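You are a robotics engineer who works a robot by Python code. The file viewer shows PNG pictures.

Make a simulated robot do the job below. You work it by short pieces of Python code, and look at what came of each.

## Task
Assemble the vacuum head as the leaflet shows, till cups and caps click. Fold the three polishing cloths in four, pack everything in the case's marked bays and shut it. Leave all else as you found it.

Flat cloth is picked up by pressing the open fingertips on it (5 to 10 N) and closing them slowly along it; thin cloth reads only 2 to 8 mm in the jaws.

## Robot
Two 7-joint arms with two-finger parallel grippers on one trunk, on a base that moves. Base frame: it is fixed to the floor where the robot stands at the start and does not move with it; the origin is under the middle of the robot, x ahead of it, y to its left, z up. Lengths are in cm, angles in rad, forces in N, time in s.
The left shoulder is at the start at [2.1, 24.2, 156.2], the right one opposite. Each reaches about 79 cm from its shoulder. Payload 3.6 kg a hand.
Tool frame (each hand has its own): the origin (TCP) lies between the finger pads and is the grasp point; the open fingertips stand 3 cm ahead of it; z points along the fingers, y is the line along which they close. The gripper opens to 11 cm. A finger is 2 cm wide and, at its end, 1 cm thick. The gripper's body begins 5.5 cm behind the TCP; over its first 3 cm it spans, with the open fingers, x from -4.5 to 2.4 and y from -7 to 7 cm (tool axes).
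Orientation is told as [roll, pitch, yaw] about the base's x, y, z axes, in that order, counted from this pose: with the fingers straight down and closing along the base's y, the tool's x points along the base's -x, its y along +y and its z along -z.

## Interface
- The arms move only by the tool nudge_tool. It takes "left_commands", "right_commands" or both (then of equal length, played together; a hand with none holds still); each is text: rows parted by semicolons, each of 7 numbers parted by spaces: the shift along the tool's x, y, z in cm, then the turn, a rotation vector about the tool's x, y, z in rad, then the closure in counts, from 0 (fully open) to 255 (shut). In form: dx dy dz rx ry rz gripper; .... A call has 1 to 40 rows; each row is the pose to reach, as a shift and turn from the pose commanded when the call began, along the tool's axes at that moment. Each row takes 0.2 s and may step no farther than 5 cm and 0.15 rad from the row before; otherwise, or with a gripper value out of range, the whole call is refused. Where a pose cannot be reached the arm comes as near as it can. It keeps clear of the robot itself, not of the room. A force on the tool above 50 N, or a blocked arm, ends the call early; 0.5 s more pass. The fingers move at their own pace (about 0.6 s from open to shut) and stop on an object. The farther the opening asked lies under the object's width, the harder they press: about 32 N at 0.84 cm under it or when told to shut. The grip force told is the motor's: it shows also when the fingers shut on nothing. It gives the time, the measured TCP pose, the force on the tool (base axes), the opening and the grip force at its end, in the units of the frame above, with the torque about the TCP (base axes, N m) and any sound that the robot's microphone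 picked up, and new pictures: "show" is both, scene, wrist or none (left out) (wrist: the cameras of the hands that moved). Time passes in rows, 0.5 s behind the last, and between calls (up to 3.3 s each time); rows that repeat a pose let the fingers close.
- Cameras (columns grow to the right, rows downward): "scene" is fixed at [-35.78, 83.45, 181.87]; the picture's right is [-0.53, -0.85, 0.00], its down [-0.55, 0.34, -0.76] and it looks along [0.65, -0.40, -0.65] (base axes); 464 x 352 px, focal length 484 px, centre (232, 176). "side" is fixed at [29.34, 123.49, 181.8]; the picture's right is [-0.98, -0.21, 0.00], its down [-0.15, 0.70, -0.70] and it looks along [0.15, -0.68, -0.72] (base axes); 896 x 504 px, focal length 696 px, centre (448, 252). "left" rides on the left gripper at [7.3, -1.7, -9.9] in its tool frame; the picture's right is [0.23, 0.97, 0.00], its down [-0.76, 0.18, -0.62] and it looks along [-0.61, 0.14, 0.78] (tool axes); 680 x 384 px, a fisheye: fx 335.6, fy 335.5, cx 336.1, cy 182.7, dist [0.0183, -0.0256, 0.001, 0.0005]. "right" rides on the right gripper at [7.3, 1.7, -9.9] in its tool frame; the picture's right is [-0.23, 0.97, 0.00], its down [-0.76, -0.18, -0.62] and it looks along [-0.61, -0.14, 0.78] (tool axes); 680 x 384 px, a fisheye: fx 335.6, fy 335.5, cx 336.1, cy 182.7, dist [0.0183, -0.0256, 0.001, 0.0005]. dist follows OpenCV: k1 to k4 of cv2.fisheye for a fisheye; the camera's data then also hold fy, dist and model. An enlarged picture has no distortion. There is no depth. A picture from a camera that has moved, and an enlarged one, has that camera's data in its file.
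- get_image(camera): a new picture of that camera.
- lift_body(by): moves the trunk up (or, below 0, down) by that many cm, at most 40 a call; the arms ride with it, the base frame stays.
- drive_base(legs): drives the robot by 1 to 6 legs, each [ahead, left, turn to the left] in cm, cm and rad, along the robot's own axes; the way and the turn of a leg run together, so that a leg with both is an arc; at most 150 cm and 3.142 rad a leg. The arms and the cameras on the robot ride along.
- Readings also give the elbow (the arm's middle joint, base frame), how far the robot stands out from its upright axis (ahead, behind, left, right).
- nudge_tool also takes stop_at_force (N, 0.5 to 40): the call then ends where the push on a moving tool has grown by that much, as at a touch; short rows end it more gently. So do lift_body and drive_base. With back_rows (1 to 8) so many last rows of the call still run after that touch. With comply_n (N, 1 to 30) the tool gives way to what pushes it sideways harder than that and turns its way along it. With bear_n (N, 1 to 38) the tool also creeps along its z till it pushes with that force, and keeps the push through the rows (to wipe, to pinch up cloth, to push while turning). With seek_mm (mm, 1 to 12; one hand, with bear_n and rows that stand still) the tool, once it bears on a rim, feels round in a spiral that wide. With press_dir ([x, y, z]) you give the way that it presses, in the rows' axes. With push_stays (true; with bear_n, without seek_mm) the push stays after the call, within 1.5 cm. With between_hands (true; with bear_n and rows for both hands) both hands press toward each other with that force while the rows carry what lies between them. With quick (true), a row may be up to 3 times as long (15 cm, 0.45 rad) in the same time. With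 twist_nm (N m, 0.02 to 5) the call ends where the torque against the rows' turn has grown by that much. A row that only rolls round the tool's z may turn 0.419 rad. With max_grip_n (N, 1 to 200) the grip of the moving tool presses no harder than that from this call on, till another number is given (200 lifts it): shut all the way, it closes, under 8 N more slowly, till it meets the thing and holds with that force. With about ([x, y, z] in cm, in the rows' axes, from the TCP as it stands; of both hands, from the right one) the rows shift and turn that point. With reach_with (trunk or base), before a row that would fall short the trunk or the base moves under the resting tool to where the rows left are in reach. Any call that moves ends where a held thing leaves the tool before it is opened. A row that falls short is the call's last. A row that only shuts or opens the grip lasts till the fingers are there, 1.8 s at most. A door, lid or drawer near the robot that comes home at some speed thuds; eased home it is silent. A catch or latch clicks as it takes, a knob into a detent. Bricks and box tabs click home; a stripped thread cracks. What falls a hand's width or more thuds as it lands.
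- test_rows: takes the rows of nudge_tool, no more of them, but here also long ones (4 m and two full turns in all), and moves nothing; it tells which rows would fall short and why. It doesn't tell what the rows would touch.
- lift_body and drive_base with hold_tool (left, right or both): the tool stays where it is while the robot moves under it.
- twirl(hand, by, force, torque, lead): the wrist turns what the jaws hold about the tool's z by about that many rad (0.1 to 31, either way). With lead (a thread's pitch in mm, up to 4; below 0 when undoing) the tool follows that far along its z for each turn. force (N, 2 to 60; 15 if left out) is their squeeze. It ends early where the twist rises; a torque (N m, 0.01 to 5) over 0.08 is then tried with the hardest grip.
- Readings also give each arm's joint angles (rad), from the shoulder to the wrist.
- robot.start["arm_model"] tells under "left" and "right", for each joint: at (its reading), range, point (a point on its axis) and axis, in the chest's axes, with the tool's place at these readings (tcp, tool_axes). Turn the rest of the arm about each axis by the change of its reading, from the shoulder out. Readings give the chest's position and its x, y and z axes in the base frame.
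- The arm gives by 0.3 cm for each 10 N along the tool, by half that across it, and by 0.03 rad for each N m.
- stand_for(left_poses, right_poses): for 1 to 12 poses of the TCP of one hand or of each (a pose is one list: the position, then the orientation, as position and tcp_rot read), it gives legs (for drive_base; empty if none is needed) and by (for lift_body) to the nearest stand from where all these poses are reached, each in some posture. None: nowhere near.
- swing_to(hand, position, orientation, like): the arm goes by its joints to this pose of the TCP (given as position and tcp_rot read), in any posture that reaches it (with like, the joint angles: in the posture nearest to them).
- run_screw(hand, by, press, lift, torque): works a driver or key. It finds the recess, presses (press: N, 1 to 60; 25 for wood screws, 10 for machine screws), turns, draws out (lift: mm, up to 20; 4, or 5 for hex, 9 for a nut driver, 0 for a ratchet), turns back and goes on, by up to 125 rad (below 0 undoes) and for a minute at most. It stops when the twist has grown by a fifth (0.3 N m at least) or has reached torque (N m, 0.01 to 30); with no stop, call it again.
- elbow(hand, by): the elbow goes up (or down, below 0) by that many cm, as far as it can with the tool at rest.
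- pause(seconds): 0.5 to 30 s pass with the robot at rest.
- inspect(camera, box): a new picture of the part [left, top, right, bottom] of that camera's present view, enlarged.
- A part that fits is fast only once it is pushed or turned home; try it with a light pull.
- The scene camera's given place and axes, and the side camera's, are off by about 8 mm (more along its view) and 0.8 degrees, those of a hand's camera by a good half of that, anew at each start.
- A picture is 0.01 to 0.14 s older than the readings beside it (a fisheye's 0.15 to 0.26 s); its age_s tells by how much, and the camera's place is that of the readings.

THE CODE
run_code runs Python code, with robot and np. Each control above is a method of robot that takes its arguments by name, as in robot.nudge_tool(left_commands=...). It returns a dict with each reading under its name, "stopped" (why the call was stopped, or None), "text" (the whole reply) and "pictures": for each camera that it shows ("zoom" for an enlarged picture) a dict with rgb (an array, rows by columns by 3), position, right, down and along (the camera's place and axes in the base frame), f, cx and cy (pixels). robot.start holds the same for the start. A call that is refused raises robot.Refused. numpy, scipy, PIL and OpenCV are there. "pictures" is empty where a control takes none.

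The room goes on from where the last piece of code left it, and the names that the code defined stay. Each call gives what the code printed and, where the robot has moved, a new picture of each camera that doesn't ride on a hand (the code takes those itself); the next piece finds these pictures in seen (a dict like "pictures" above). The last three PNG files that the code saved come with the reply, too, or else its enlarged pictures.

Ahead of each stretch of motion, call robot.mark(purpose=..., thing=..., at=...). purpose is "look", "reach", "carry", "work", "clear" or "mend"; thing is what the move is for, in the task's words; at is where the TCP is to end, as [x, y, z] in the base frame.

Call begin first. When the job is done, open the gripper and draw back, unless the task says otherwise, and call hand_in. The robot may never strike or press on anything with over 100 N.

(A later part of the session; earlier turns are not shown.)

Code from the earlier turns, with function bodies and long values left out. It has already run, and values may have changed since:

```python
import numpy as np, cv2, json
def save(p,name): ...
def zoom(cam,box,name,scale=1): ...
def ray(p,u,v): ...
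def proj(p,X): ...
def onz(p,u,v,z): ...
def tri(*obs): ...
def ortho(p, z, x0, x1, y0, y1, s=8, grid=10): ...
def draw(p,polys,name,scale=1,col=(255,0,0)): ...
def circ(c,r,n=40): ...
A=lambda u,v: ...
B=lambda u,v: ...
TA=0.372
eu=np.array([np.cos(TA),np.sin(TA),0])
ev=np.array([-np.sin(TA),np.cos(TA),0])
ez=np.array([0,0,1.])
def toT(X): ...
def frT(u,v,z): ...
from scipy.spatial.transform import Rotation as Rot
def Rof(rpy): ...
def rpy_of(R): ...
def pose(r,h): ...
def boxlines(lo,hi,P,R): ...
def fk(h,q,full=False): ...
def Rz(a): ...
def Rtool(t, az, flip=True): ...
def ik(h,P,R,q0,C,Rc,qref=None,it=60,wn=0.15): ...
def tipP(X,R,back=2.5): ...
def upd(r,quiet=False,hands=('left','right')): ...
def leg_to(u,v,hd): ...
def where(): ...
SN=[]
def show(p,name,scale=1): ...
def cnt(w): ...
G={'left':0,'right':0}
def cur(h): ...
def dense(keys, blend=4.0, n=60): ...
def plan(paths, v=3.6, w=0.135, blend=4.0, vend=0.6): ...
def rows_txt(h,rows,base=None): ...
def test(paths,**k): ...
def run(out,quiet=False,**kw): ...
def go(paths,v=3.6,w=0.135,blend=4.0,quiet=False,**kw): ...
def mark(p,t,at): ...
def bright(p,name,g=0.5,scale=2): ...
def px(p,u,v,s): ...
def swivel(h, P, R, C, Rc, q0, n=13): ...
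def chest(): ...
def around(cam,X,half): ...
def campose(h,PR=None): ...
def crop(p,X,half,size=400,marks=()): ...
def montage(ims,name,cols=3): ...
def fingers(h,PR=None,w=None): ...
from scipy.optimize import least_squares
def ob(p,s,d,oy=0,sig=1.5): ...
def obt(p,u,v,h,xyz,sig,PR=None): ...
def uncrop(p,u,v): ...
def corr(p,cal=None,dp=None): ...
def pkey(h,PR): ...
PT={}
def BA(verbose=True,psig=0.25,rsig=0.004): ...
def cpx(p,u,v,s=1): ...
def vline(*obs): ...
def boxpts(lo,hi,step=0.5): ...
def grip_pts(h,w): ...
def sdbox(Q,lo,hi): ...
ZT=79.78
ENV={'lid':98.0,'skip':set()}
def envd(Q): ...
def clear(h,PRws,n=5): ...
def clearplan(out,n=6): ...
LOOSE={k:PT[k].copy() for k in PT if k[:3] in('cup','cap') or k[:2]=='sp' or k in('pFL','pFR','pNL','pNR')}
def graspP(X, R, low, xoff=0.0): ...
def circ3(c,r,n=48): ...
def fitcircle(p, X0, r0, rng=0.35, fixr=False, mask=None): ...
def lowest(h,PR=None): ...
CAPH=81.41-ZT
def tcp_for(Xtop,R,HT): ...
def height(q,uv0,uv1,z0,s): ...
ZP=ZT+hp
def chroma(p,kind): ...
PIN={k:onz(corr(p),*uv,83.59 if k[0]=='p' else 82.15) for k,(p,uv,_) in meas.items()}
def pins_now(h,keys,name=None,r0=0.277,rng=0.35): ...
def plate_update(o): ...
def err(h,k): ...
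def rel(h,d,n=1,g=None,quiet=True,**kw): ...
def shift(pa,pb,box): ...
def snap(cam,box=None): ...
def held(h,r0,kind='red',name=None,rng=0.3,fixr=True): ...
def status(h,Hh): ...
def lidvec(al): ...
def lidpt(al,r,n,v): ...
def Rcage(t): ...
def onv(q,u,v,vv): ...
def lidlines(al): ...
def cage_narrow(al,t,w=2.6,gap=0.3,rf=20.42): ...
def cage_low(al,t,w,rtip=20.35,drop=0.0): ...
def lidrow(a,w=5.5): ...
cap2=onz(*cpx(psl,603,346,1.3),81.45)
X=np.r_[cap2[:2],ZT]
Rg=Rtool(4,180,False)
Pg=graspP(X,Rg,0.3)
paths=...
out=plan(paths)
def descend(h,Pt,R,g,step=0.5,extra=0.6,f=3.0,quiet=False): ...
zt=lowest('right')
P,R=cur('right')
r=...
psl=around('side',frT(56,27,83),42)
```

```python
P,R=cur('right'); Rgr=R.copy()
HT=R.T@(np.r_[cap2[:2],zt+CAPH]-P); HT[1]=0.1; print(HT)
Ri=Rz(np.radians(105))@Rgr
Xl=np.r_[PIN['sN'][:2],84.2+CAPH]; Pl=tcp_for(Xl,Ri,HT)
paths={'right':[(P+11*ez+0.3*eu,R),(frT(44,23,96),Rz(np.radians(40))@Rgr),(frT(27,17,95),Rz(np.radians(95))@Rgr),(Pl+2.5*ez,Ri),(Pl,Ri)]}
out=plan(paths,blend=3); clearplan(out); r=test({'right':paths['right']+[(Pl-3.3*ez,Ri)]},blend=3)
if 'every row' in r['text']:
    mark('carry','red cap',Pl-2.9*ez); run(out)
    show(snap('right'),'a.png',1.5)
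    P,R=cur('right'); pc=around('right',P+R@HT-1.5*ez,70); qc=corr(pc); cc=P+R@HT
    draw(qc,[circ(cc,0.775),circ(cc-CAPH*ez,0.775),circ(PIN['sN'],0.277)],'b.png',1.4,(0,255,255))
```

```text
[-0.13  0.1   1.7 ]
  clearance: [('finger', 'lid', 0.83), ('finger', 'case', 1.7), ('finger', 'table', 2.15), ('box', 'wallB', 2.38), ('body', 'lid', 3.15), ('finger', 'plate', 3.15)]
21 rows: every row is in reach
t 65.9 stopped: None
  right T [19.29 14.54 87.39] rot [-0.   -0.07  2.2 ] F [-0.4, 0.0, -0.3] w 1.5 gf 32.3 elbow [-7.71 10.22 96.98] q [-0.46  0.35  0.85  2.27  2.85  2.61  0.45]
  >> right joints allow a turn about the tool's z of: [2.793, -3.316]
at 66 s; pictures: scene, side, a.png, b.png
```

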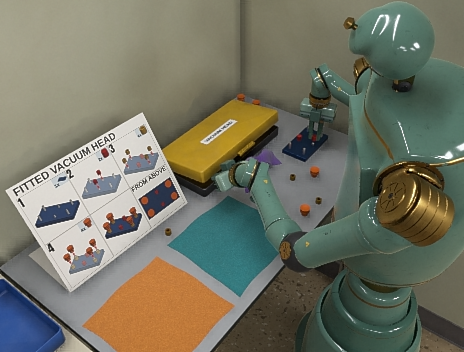

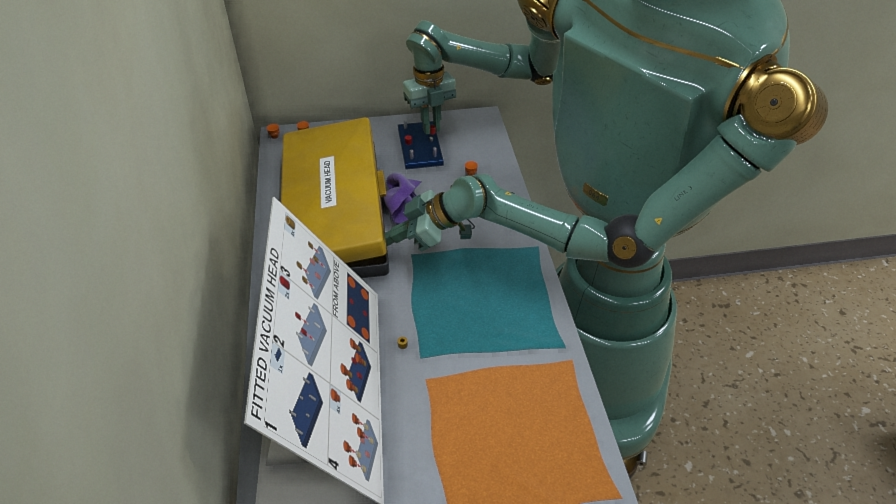

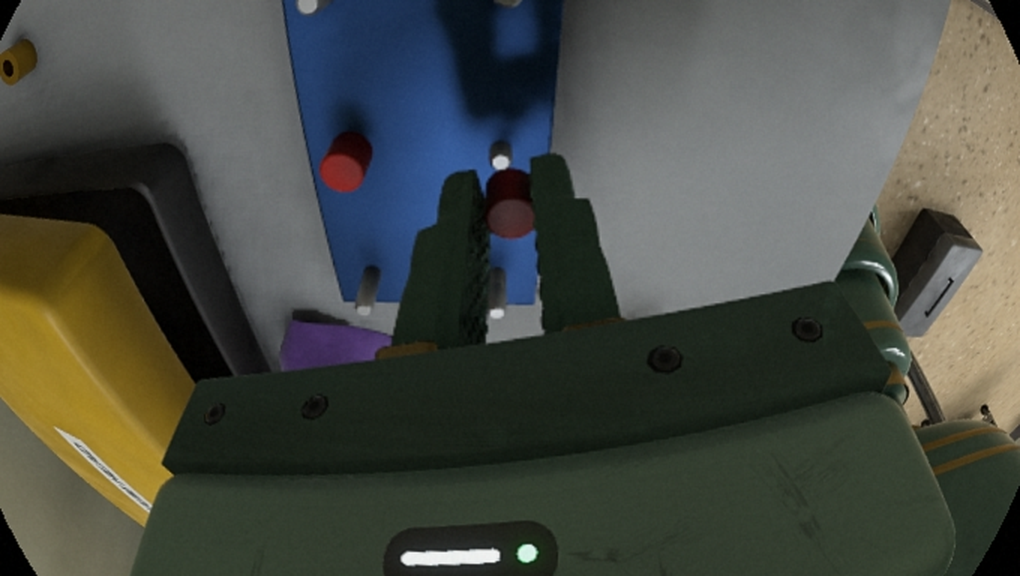

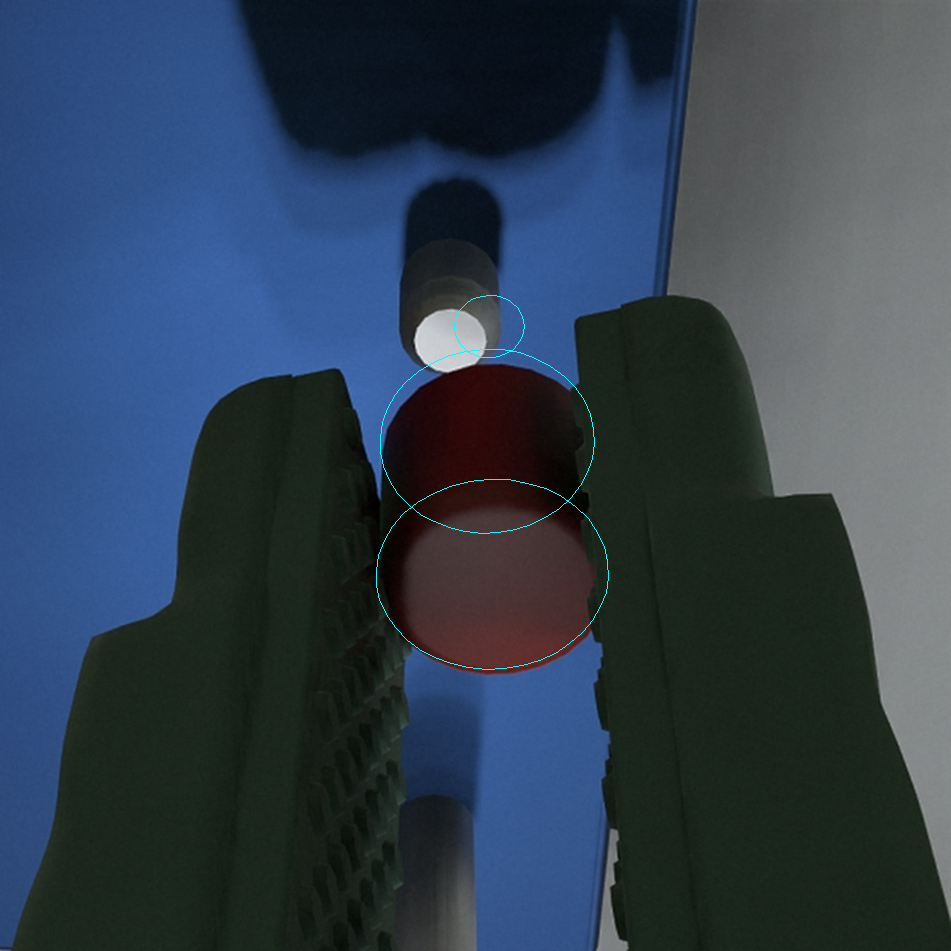

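```python
LAY={'pFL':(2.7,6,2.28),'pFR':(2.7,-6,2.28),'pNL':(-2.7,6,2.28),'pNR':(-2.7,-6,2.28),'sF':(2.7,0,0.84),'sN':(-2.7,0,0.84)}
PL8=np.r_[(PIN['pFL'][:2]+PIN['pNR'][:2])/2,ZP,0.0]
d=PIN['pFL']-PIN['pFR']; PL8[3]=np.arctan2(d[1],d[0])-np.pi/2
def platept(l,x=None):
    x=PL8 if x is None else x; return x[:3]+Rz(x[3])@np.array(l,float)
def setpins():
    for k in LAY: PIN[k]=platept(LAY[k])
def fitplate(h,feats,name=None,rng=0.5,zsig=0.3,smin=0.55):
    # feats: {key:(local xyz, radius)}
    obs=[];ims=[]
    for k,(l,r0) in feats.items():
        X0=platept(l); p=around(h,X0,45 if r0<1 else 60); q=corr(p); c,r,s=fitcircle(q,X0,r0,rng)
        ok=s>smin and abs(r/r0-1)<0.07; ims.append(crop(q,c,max(90,r0*230),280,[circ(c,r)])[0])
        if ok: obs.append((k,q,proj(q,c),l))
        else: print('   skip',k,round(r,3),round(s,2))
    if name: montage(ims,name,len(ims))
    if not obs: return
    x0=PL8.copy()
    def res(x): return np.concatenate([(proj(q,platept(l,x))-uv)/2.0 for k,q,uv,l in obs]+[[(x[2]-x0[2])/zsig,(x[3]-x0[3])/0.02]])
    s=least_squares(res,x0); PL8[:]=s.x; setpins()
    print('   plate',toT(PL8[:3]),'yaw %.2f'%np.degrees(PL8[3]-TA),'px res',np.round(2*s.fun[:-2],1).tolist())
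def pf(*ks): return {k:(LAY[k],0.277) for k in ks}
fitplate('right',pf('pFL','pFR','pNL','pNR','sN'),'a.png')
c1=platept((2.7,0,0)); p=around('right',c1+0.8*ez,45); q=corr(p)
im1=crop(q,c1+0.8*ez,230,600,[circ(c1,0.775),circ(c1+CAPH*ez,0.775)])[0]
P,R=cur('right'); cc=P+R@HT; p=around('right',cc-0.8*ez,45); q2=corr(p)
im2=crop(q2,cc-0.8*ez,230,600,[circ(cc-CAPH*ez,0.775),circ(cc,0.775)])[0]; montage([im1,im2],'b.png',2)
psd=around('side',PIN['sN'],42); show(psd,'c.png',1.5)
```

```text
skip pFL 0.282 0.53
   skip pNR 0.284 0.54
   plate [22.1  14.88 81.53] yaw 0.27 px res [1.0, 0.1, 0.7, 1.7, -1.7, -1.6]
at 66 s; pictures: a.png, b.png, c.png
```

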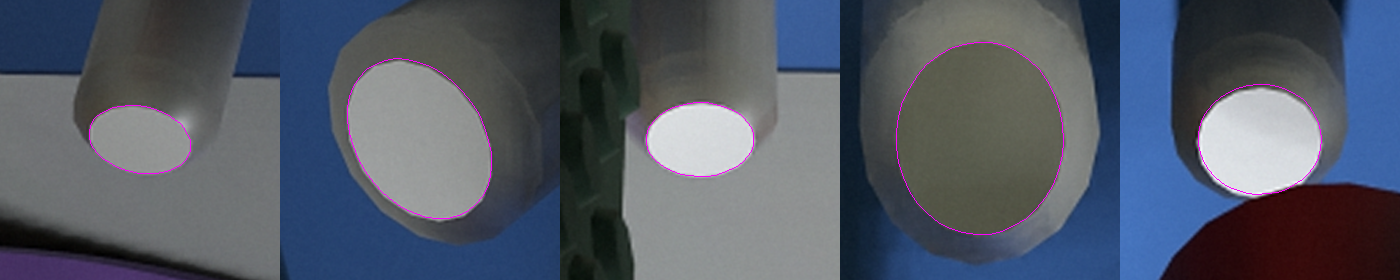

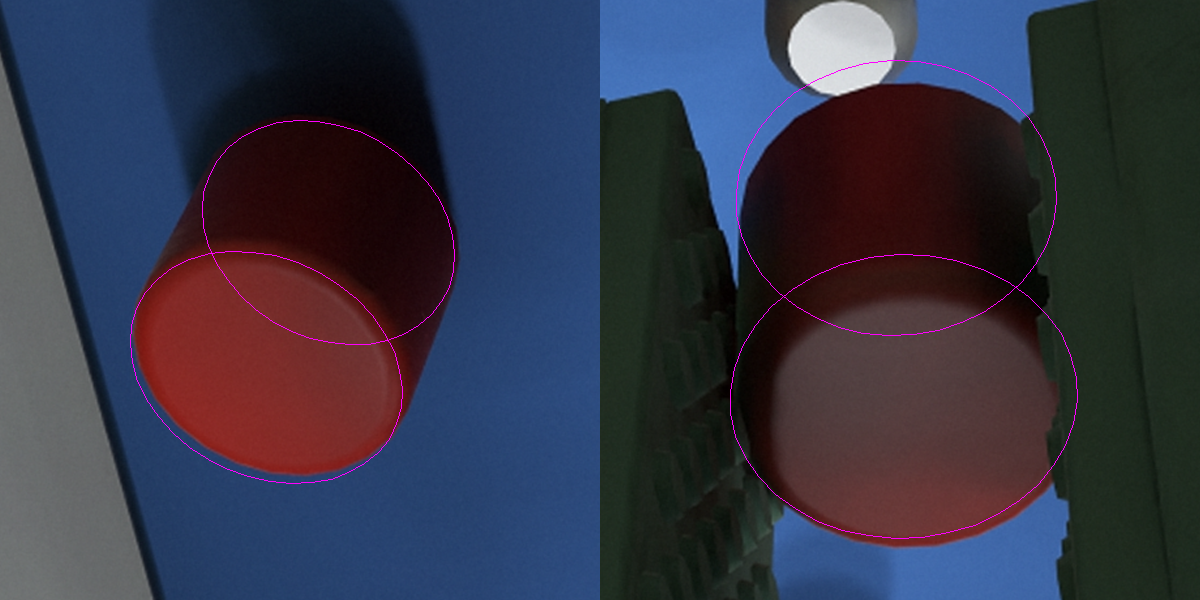

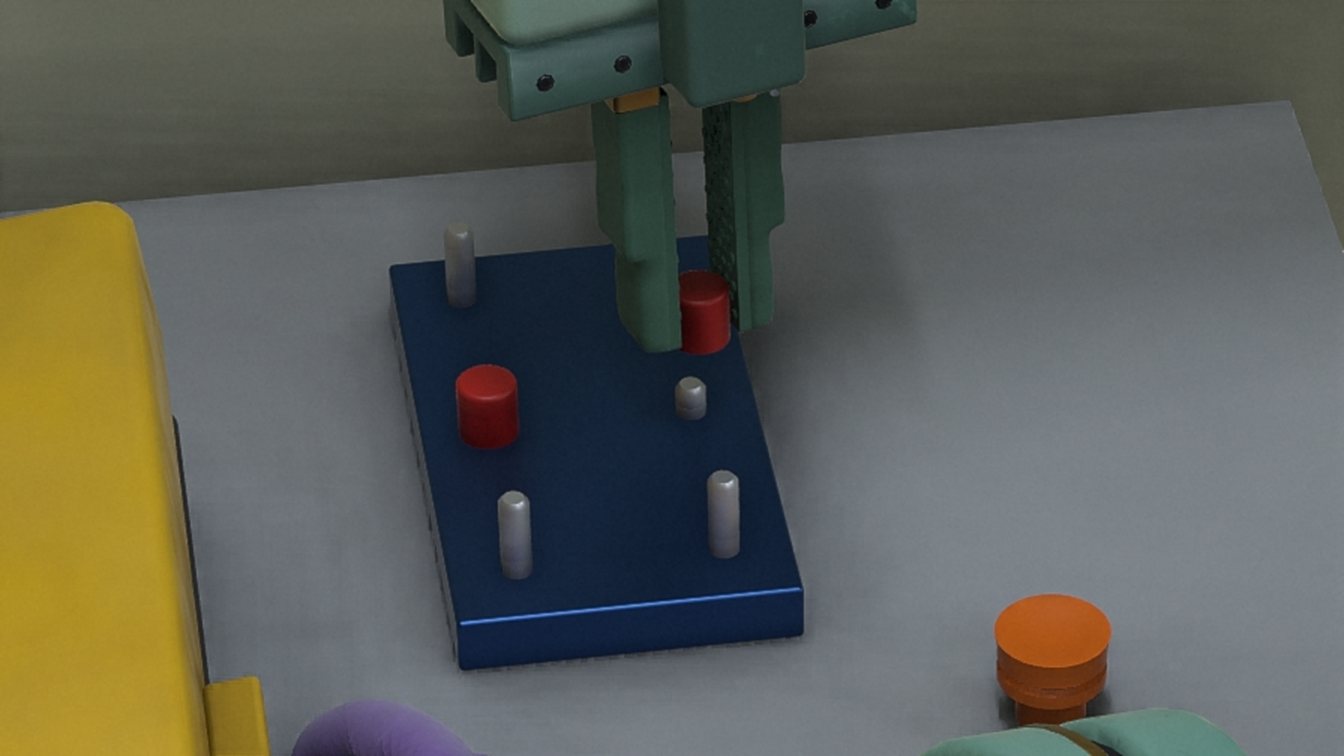

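```python
def fitarc(p,X0,r0,span=55,rng=0.4,facing=True,kind='red'):
    # lower rim: the arc that faces the camera; radius fixed
    q=chroma(p,kind) if kind else p
    img=np.log(cv2.GaussianBlur(q['rgb'].astype(np.float32),(0,0),1.0)+12)
    d=p['position']-X0; a0=np.arctan2(d[1],d[0])+(0 if facing else np.pi); sp=span if np.ndim(span) else (-span,span)
    t=a0+np.radians(np.linspace(sp[0],sp[1],50)); cs=np.stack([np.cos(t),np.sin(t),0*t],1)
    sc=p['f']/np.linalg.norm(d); dl=2.0/sc; c=np.array(X0,float)
    def samp(Q):
        uv=proj(p,Q).astype(np.float32); return cv2.remap(img,uv[...,0],uv[...,1],cv2.INTER_LINEAR,borderMode=cv2.BORDER_REPLICATE)
    for R_,n in ((rng,25),(rng/12,8)):
        gx,gy=np.meshgrid(np.linspace(-R_,R_,2*n+1),np.linspace(-R_,R_,2*n+1)); cc=c+np.stack([gx.ravel(),gy.ravel(),0*gx.ravel()],1)
        g=samp(cc[:,None]+cs[None]*(r0-dl))-samp(cc[:,None]+cs[None]*(r0+dl))
        s=(g.mean(-1) if kind else np.linalg.norm(g,axis=-1)).mean(1); c=cc[s.argmax()]
    return c
def sidelocal(p,pairs):
    q=corr(p); d=np.mean([proj(q,a)-proj(q,b) for a,b in pairs],0); q['cx']+=d[0]; q['cy']+=d[1]; return q
fitplate('right',pf('pFL','pFR','pNL','pNR','sN'),None,smin=0.5)
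c1=platept((2.7,0,0)); qs=corr(psd); c1s=fitarc(qs,c1,0.775,70,0.8); qs=sidelocal(psd,[(c1s,c1)])
P,R=cur('right'); b0=P+R@HT-CAPH*ez
bh=fitarc(q2,b0,0.775,50); bs=fitarc(qs,b0,0.775,(-25,70),0.5)
B_,e=tri((q2,*proj(q2,bh)),(qs,*proj(qs,bs))); print('hand',toT(bh),'side',toT(bs),'tri',toT(B_),e,'pin',toT(PIN['sN']))
montage([crop(q2,bh+0.5*ez,200,600,[circ(bh,0.775)])[0],crop(qs,bs-1*ez,70,600,[circ(bs,0.775),circ(PIN['sN'],0.277)])[0]],'a.png',2)
```

```text
plate [22.09 14.89 81.52] yaw 0.16 px res [-0.1, 2.0, 4.3, 0.5, -0.5, 2.4, -1.7, -2.1, -1.7, -1.4]
hand [19.1  14.87 84.08] side [19.11 15.13 84.08] tri [19.09 14.95 83.95] [0.0, 0.0] pin [19.39 14.88 82.36]
at 66 s; pictures: a.png
```

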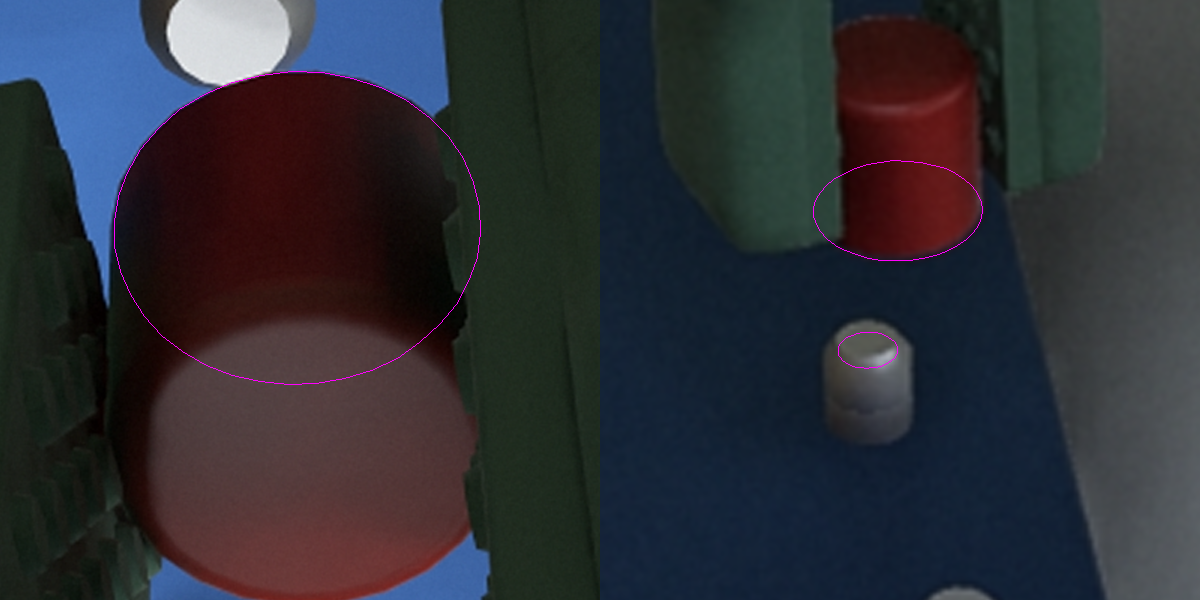

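```python
P,R=cur('right'); HT=R.T@(frT(19.09,14.96,83.93)+CAPH*ez-P); print(HT)
def hover(h,k,Hh,gap,n=2):
    P,R=cur(h); Pt=tcp_for(PIN[k]+(gap+Hh)*ez,R,HT); d=Pt-P
    rows=[(P+np.r_[d[:2]*min(1,(i+1)/(n-1 if n>1 else 1)),d[2]*(i+1)/n],R,G[h]) for i in range(n)]
    return run({h:rows},True)
hover('right','sN',CAPH,0.3,3)
fitplate('right',pf('pFL','pFR','pNL','pNR'),'a.png',smin=0.5); e=err('right','sN'); status('right',CAPH); print('pin top',PIN['sN'][2])
```

```text
[-0.33  0.09  1.86]
   plate [22.1  14.9  81.44] yaw 0.14 px res [-1.2, 1.0, 4.4, 0.4, -0.1, 2.5, -2.6, -2.4]
   pin - part (u,v) [ 0.   -0.01]
   part bottom z 82.7 F [-0.2, 0.0, -0.3]
pin top 82.28197361776309
at 67 s; pictures: scene, side, a.png
```

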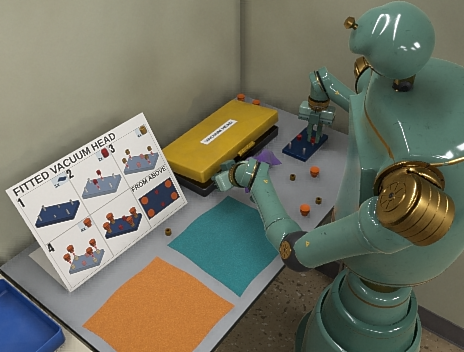

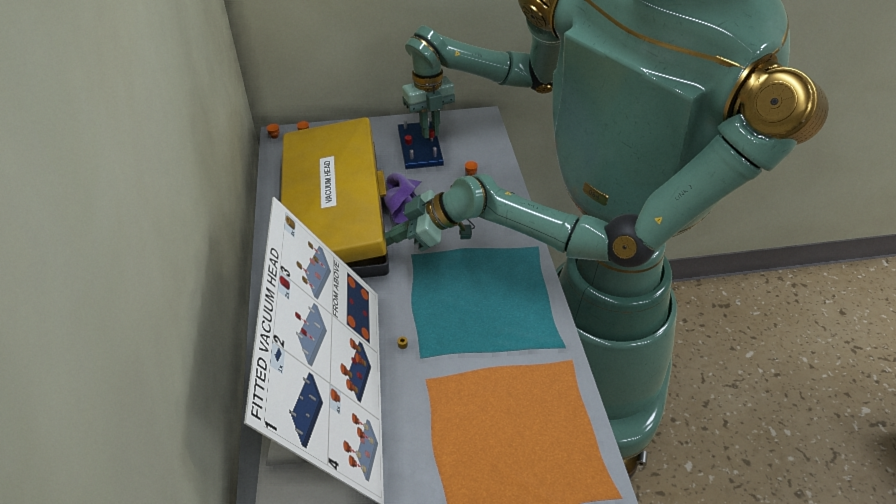

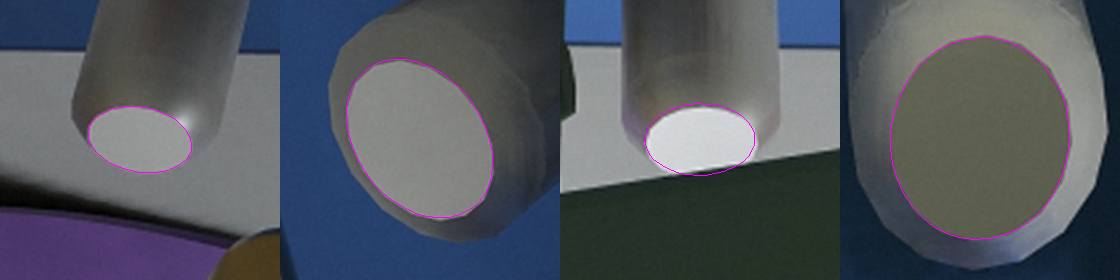

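```python
def press(h,depth,f=20,e=np.zeros(3),step=0.25):
    P,R=cur(h); n=int(np.ceil(depth/step))
    return run({h:[(P+e-ez*depth*(k+1)/n,R,G[h]) for k in range(n)]},stop_at_force=f)
P,R=cur('right'); mark('work','red cap',P-1.3*ez)
r=press('right',2.1,20,e); status('right',CAPH); print('plate top',PL8[2])
psd=around('side',PIN['sN'],42); crop(corr(psd),platept((0,0,0)),120,720)[0].save('a.png')
```

```text
t 69.4 stopped: stopped in row 9 (right hand): the force on the tool changed by as much as was asked; the commanded pose now lies on the row's line, as far along as the tool got
  right T [19.61 14.44 84.96] rot [-0.   -0.07  2.2 ] F [-0.6, -0.7, 1.4] w 1.5 gf 32.3 elbow [-7.69 12.99 95.29] q [-0.39  0.27  0.84  2.2   2.75  2.59  0.35]
  >> right joints allow a turn about the tool's z of: [2.967, -3.491]
  >> heard: snap
  >> stopped in row 9 (right hand): the force on the tool changed by as much as was asked; the commanded pose now lies on the row's line, as far along as the tool got
   part bottom z 81.5 F [-0.6, -0.7, 1.4]
plate top 81.44197361776308
at 69 s; pictures: scene, side, a.png
```

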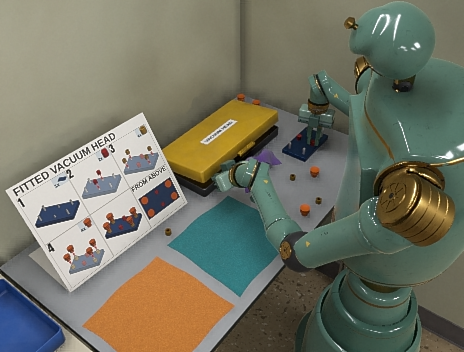

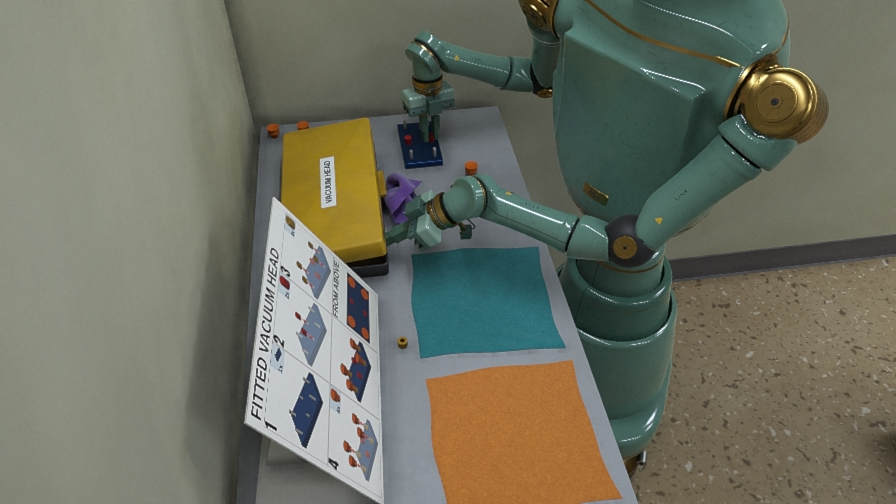

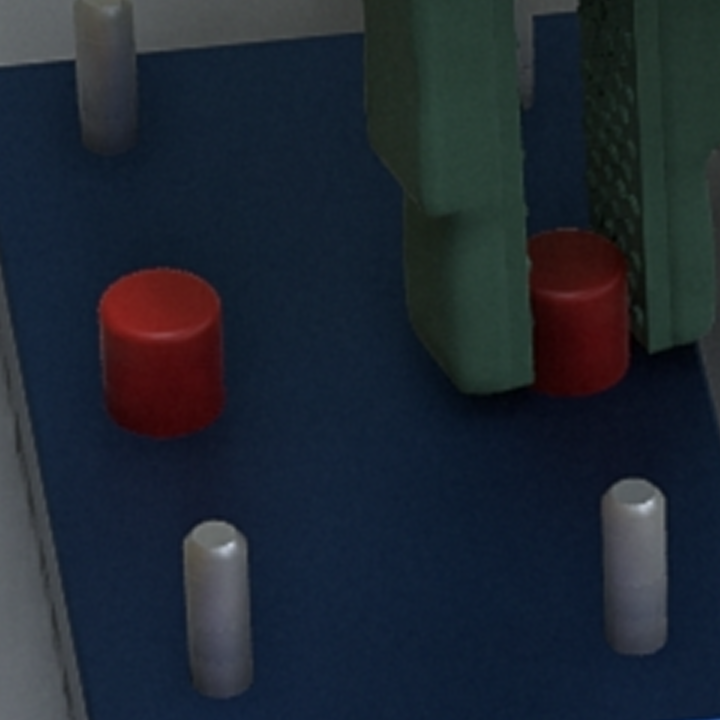

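```python
def pull(h,d=0.4):
    P,R=cur(h); r=run({h:[(P+d/2*ez,R,G[h])]+[(P+d*ez,R,G[h])]*3},True); print('   pull force',r[h+'_ft_force'],'rose',round(cur(h)[0][2]-P[2],2),[l for l in r['text'].split('\n') if 'heard' in l]); return r[h+'_ft_force'][2]
def release(h,w,down=0.15):
    P,R=cur(h); return run({h:[(P-down*ez,R,G[h]),(P-down*ez,R,cnt(w))]},True)
fz=pull('right',0.35)
if fz<-2.5:
    P,R=cur('right'); mark('clear','red cap',P+5*ez); release('right',2.8)
    LOOSE['cap2']=platept((-2.7,0,CAPH))
    P,R=cur('right'); Pe,Re=cage_low(7,48,6.5,20.35); ENV['lid']=8.5
    paths={'right':[(P+5*ez,R,None),(frT(26,25,92.5),Rcage(25),cnt(5)),(Pe-2.8*Re[:,2]-0.8*eu,Re,cnt(6.5)),(Pe,Re,None)]}
    out=plan(paths,blend=2); clearplan(out); r=test(paths,blend=2)
```

```text
pull force [-0.1, -0.1, -5.7] rose 0.1 []
  clearance: [('finger', 'purple', -0.05), ('finger', 'tab', 0.49), ('finger', 'lid', 0.61), ('finger', 'cap2', 1.05), ('finger', 'case', 1.53), ('finger', 'cap1', 1.85)]
11 rows: right hand would fall short: row 6, 7 (row 6: joint 4 at its end (1 is at the shoulder); short by 1.0 cm and 0.035 rad; another posture of the arm reaches the last pose; with reach_with the robot looks for a place from which the rows are in reach)
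at 71 s; pictures: scene, side
```

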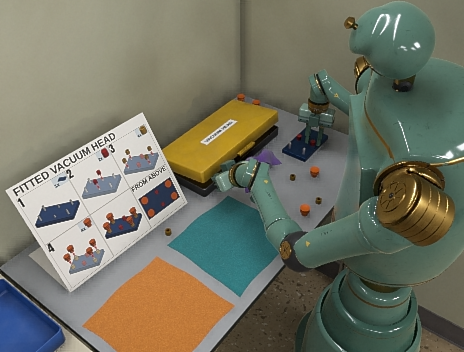

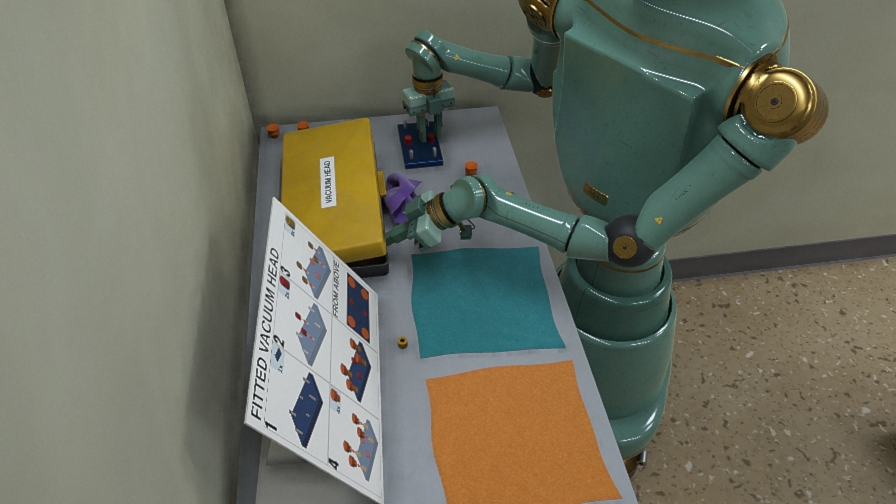

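```python
paths={'right':[(P+5*ez+0.5*eu,R,None),(frT(28.3,27,92),Rcage(18),cnt(4)),(Pe-2.6*Re[:,2]-0.6*eu,Re,cnt(6.5)),(Pe,Re,None)]}
out=plan(paths,blend=2); clearplan(out); r=test(paths,blend=2)
if 'every row' in r['text']:
    mark('reach',"case's lid",Pe); run(out)
    P,R=cur('right'); ph=around('right',P+2*R[:,2],130); draw(corr(ph),lidlines(8.5)+fingers('right'),'a.png',1.2,(0,255,255))
    psl=around('side',P+2*R[:,2],42); show(psl,'b.png',1.2)
```

```text
clearance: [('finger', 'purple', -0.05), ('finger', 'tab', 0.49), ('finger', 'lid', 0.61), ('finger', 'cap2', 1.0), ('finger', 'case', 1.53), ('finger', 'cap1', 1.71)]
12 rows: every row is in reach
t 74.4 stopped: None
  right T [32.82 35.01 89.46] rot [-0.83  0.    1.94] F [0.0, -0.1, -0.4] w 6.39 gf 0.1 elbow [-6.66 26.86 91.09] q [-0.12 -0.05  0.23  2.31  2.46  1.51  1.42]
  >> right joints allow a turn about the tool's z of: [0.0, -5.934]
at 74 s; pictures: scene, side, a.png, b.png
```

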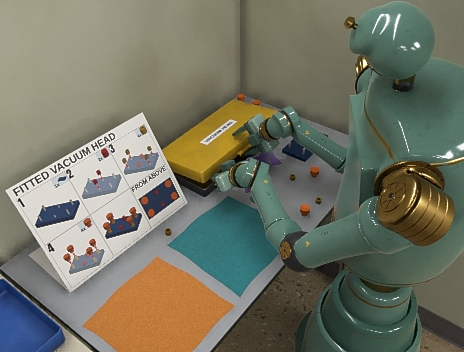

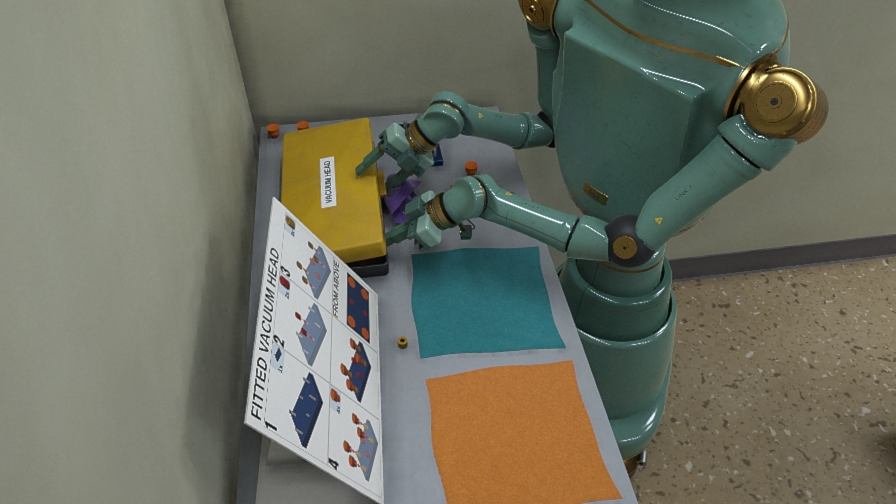

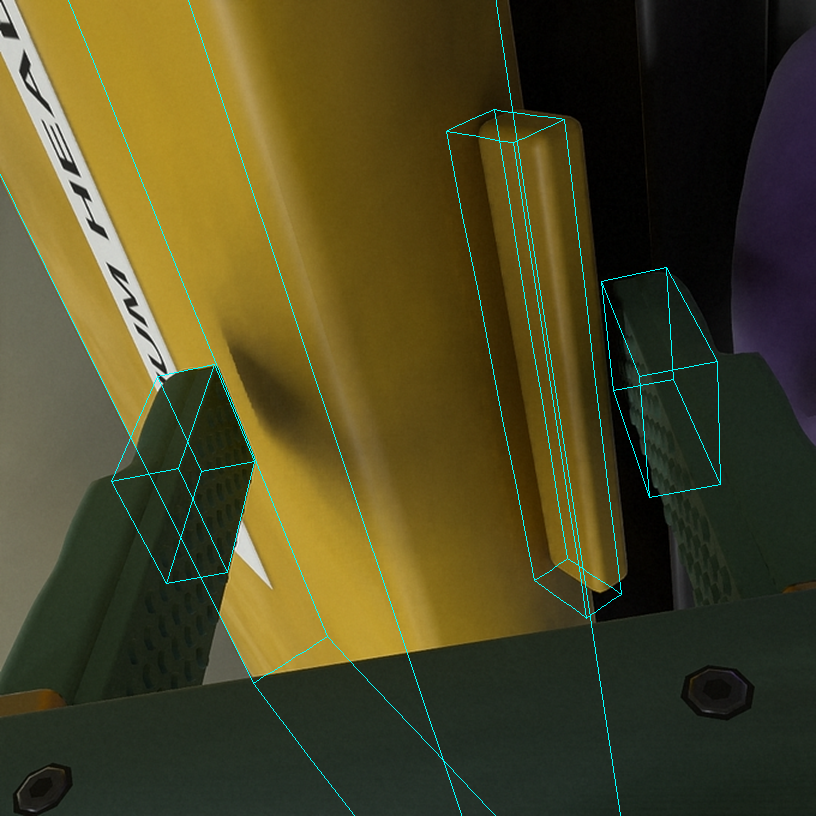

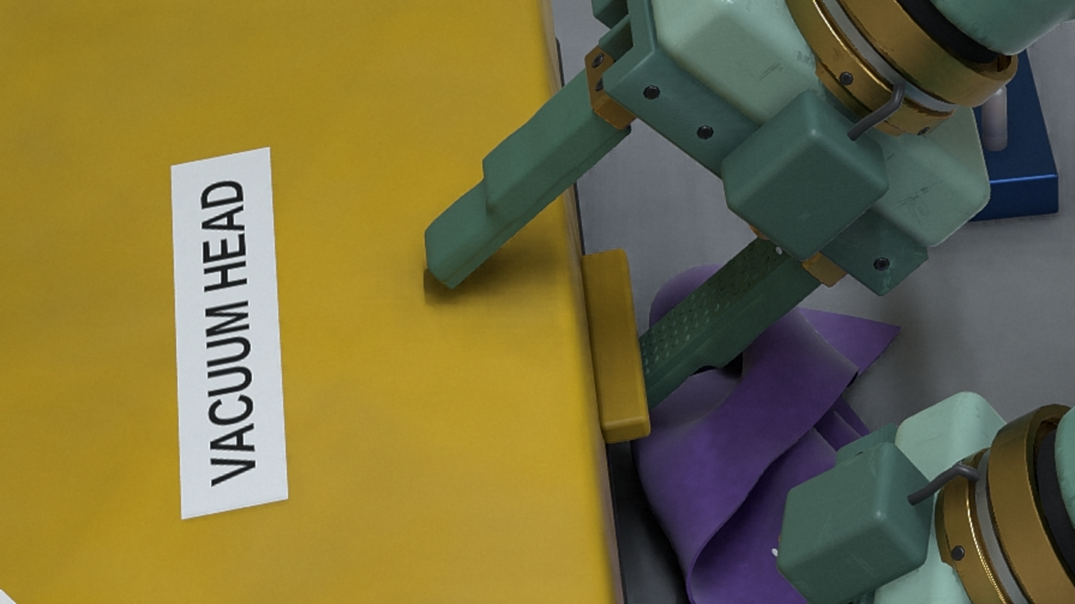

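```python
seq=[(9,48,6.5),(13,47,6.5),(19,44,6.3),(26,40,6),(33,37,5.6),(40,35,5.5),(47,35,5.5),(53,35,5.5),(58,34,5.0),(63,31,3.8),(68,27,2.8),(73,23,2.6),(77,20,2.6),(80,18,2.6)]
rowsR=[(*cage_low(a,t,w,20.42),cnt(w)) for a,t,w in seq]
for (a,t,w),rw in list(zip(seq,rowsR))[7:]:
    ENV['lid']=a; print(a,end=''); clear('right',[(rw[0],rw[1],w)],3)
PLc,RLc=cur('left'); RLp=Rtool(30,190,False); PLp=frT(8,90,93)
oL=plan({'left':[(PLc-4*RLc[:,2],RLc,255),(frT(17,68,93),Rtool(45,178,False),180),(PLp,RLp,cnt(4))]},v=4.7)['left']; print(len(oL))
n=max(len(oL)+3,len(rowsR)); rowsL=[(PLc,RLc,255)]*(n-len(oL))+oL; rowsR+= [rowsR[-1]]*(n-len(rowsR))
out={'left':rowsL,'right':rowsR}
t=robot.test_rows(left_commands=rows_txt('left',rowsL),right_commands=rows_txt('right',rowsR))['text']; print(t)
if 'every row' in t:
    mark('work',"case's lid",rowsR[-1][0]); run(out)
    P,R=cur('right'); psl=around('side',P+2*R[:,2],42); show(psl,'b.png',1.0)
    ph=around('right',P+2*R[:,2],100); show(ph,'a.png',1.0)
```

```text
53  clearance: [('finger', 'tab', -0.04), ('finger', 'lid', 0.22), ('body', 'tab', 7.59)]
58  clearance: [('finger', 'tab', -0.05), ('finger', 'lid', 0.21), ('body', 'tab', 7.62)]
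63  clearance: [('finger', 'tab', -0.05), ('finger', 'lid', 0.2), ('body', 'tab', 7.62)]
68  clearance: [('finger', 'tab', -0.05), ('finger', 'lid', 0.19), ('body', 'tab', 7.62)]
73  clearance: [('finger', 'tab', -0.05), ('finger', 'lid', 0.19), ('body', 'tab', 7.62)]
77  clearance: [('finger', 'tab', -0.05), ('finger', 'lid', 0.18), ('body', 'tab', 7.62)]
80  clearance: [('finger', 'tab', -0.05), ('finger', 'lid', 0.17), ('body', 'tab', 7.62)]
12
every row is in reach
t 77.9 stopped: None
  left T [ 8.1  90.08 92.95] rot [-0.   -0.53  0.55] F [0.0, -0.1, -0.4] w 3.84 gf 0.0 elbow [-28.57  92.63 100.7 ] q [ 0.47  0.75 -0.49  2.13  1.24 -1.75  0.92]
  right T [ 50.25  35.21 106.55] rot [-0.32  0.    1.94] F [0.1, -0.1, 0.2] w 2.55 gf 0.4 elbow [ 24.63  23.78 106.71] q [ 0.94  0.62 -0.08  1.54  2.35  2.81  0.81]
  >> left joints allow a turn about the tool's z of: [4.014, -2.618]
  >> right joints allow a turn about the tool's z of: [2.269, -4.189]
at 78 s; pictures: scene, side, b.png, a.png
```

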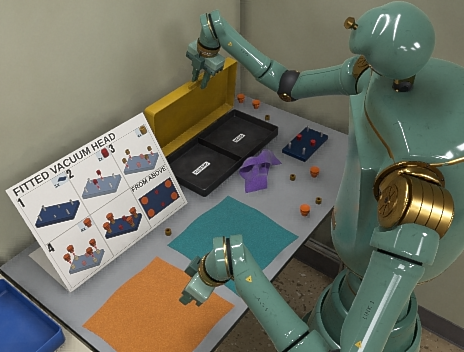

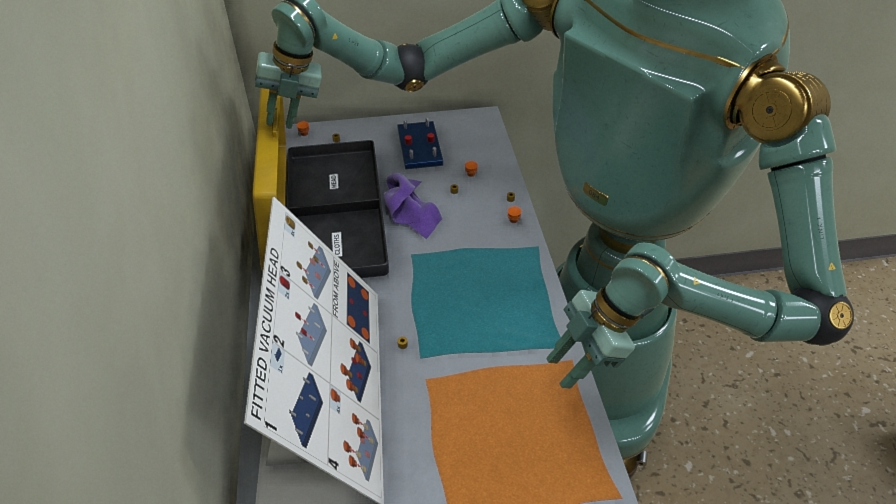

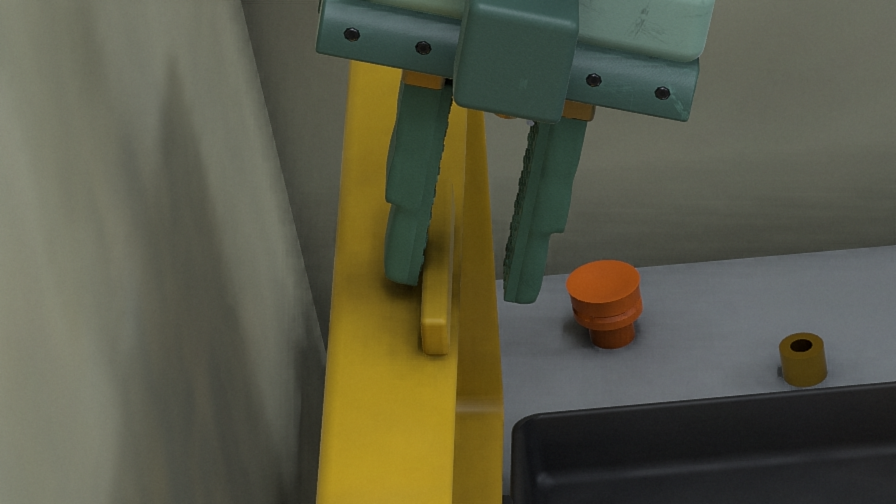

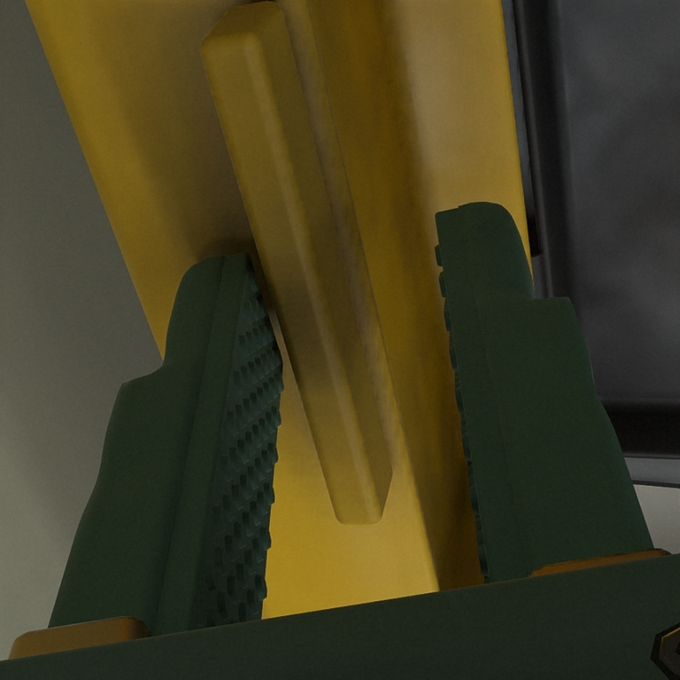

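```python
rows=[(*cage_narrow(a,t,2.6,0.05,20.5),G['right']) for a,t in ((86,20),(89,24),(92,27),(95,30),(97,32),(98.5,33),(99.5,34))]
mark('work',"case's lid",rows[-1][0]); r=run({'right':rows})
ENV['lid']=98
pside=snap('side',[200,60,420,290]); draw(corr(pside),lidlines(98),'a.png',1.0,(0,255,255))
P,R=cur('right')
SPH=81.17-ZT
Rg=Rtool(33,185); X=np.r_[PT['sp3'][:2],ZT]; Pg=graspP(X,Rg,0.3)+0.3*eu
Ppre=Pg-2.3*eu+3.3*ez
ENV['skip']={'sp3'}; clear('right',[(Pg,Rg,3.0)])
paths={'right':[(P-4.5*R[:,2],R,None),(frT(45,22,104),Rot.from_rotvec(-0.55*ev).as_matrix()@Rtool(0,320,False),None),(Ppre+4*ez-1.5*eu,Rg,cnt(3)),(Ppre,Rg,cnt(3))]}
out=plan(paths,blend=3); clearplan(out); r=test(paths,blend=3)
```

```text
t 79.8 stopped: None
  right T [ 55.93  34.98 104.74] rot [-0.59  0.    1.95] F [-0.1, -0.1, -0.3] w 2.55 gf 0.2 elbow [ 22.63  30.78 103.11] q [0.9  0.33 0.24 1.49 2.37 2.15 0.95]
  >> right joints allow a turn about the tool's z of: [2.443, -4.363]
  clearance: [('finger', 'table', 0.3), ('finger', 'case', 2.55), ('body', 'case', 3.41), ('finger', 'cupC', 4.86), ('body', 'wallR', 4.94)]
  clearance: [('finger', 'lid', 0.57), ('finger', 'tab', 0.64), ('finger', 'case', 3.15), ('finger', 'wallB', 3.57), ('finger', 'table', 3.6), ('body', 'wallR', 4.94)]
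16 rows: every row is in reach
at 80 s; pictures: scene, side, a.png
```

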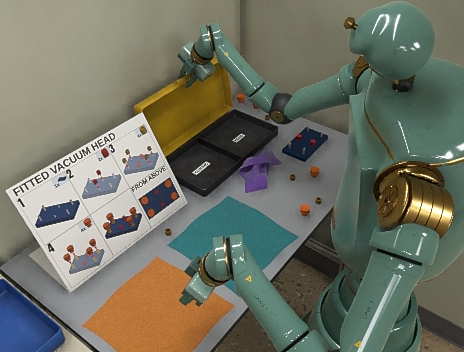

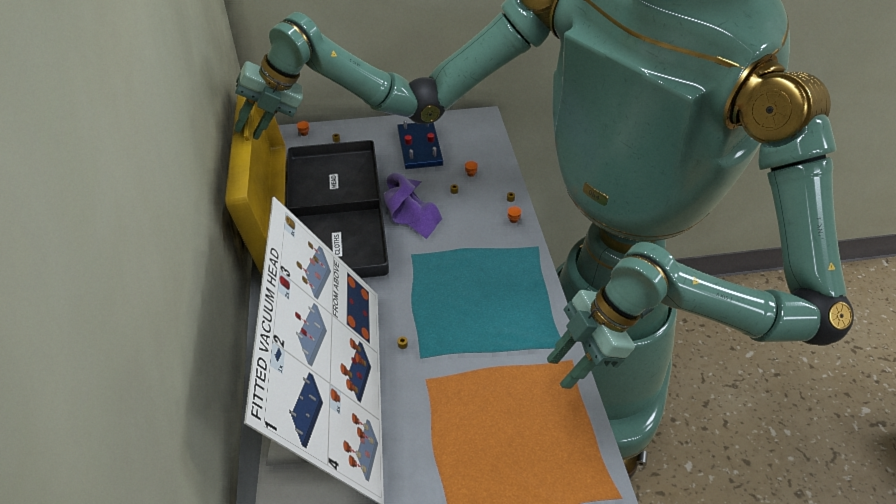

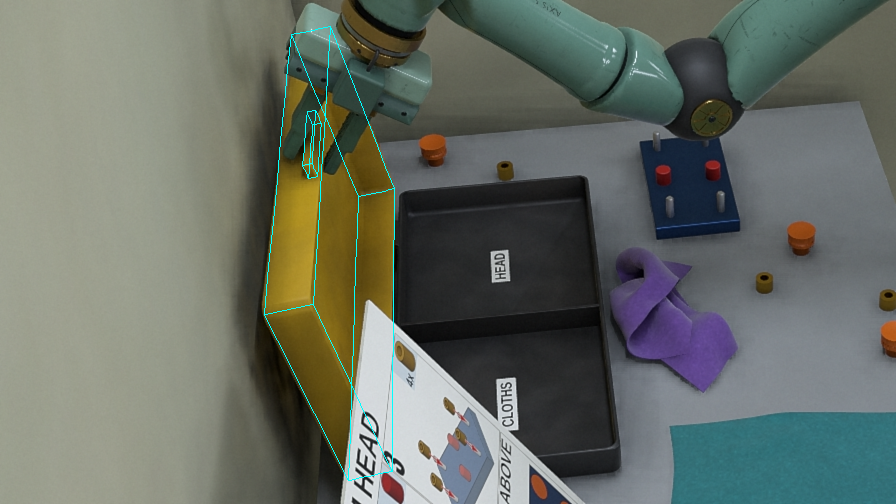

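```python
mark('reach','spacer',Pg); run(out)
def find_top(h,X0,r0,name=None,rng=0.8,half=60):
    p=around(h,X0,half); q=corr(p); c,r,s=fitcircle(q,X0,r0,rng); print('   found',toT(c),'r',round(r,3),'score',round(s,2))
    if name: draw(q,[circ(c,r)]+fingers(h),name,1.1,(0,255,255))
    return c,r
c,r=find_top('right',PT['sp3'],0.85,'a.png')
print(fitcircle(corr(SN[-1]),c,0.43,0.1))
```

```text
t 83.6 stopped: None
  right T [38.03  9.19 86.33] rot [ 0.    0.58 -2.69] F [0.1, 0.0, -0.3] w 2.86 gf 0.1 elbow [ 8.14 27.43 92.48] q [ 0.37  0.11  1.25  1.84  2.71  1.97 -1.42]
  >> right joints allow a turn about the tool's z of: [6.283, -1.745]
   found [41.7   8.74 81.17] r 0.898 score 0.59
(array([85.67, -5.7 , 81.17]), np.float64(0.45244642092810616), 0.5916079878807068)
at 84 s; pictures: scene, side, a.png
```

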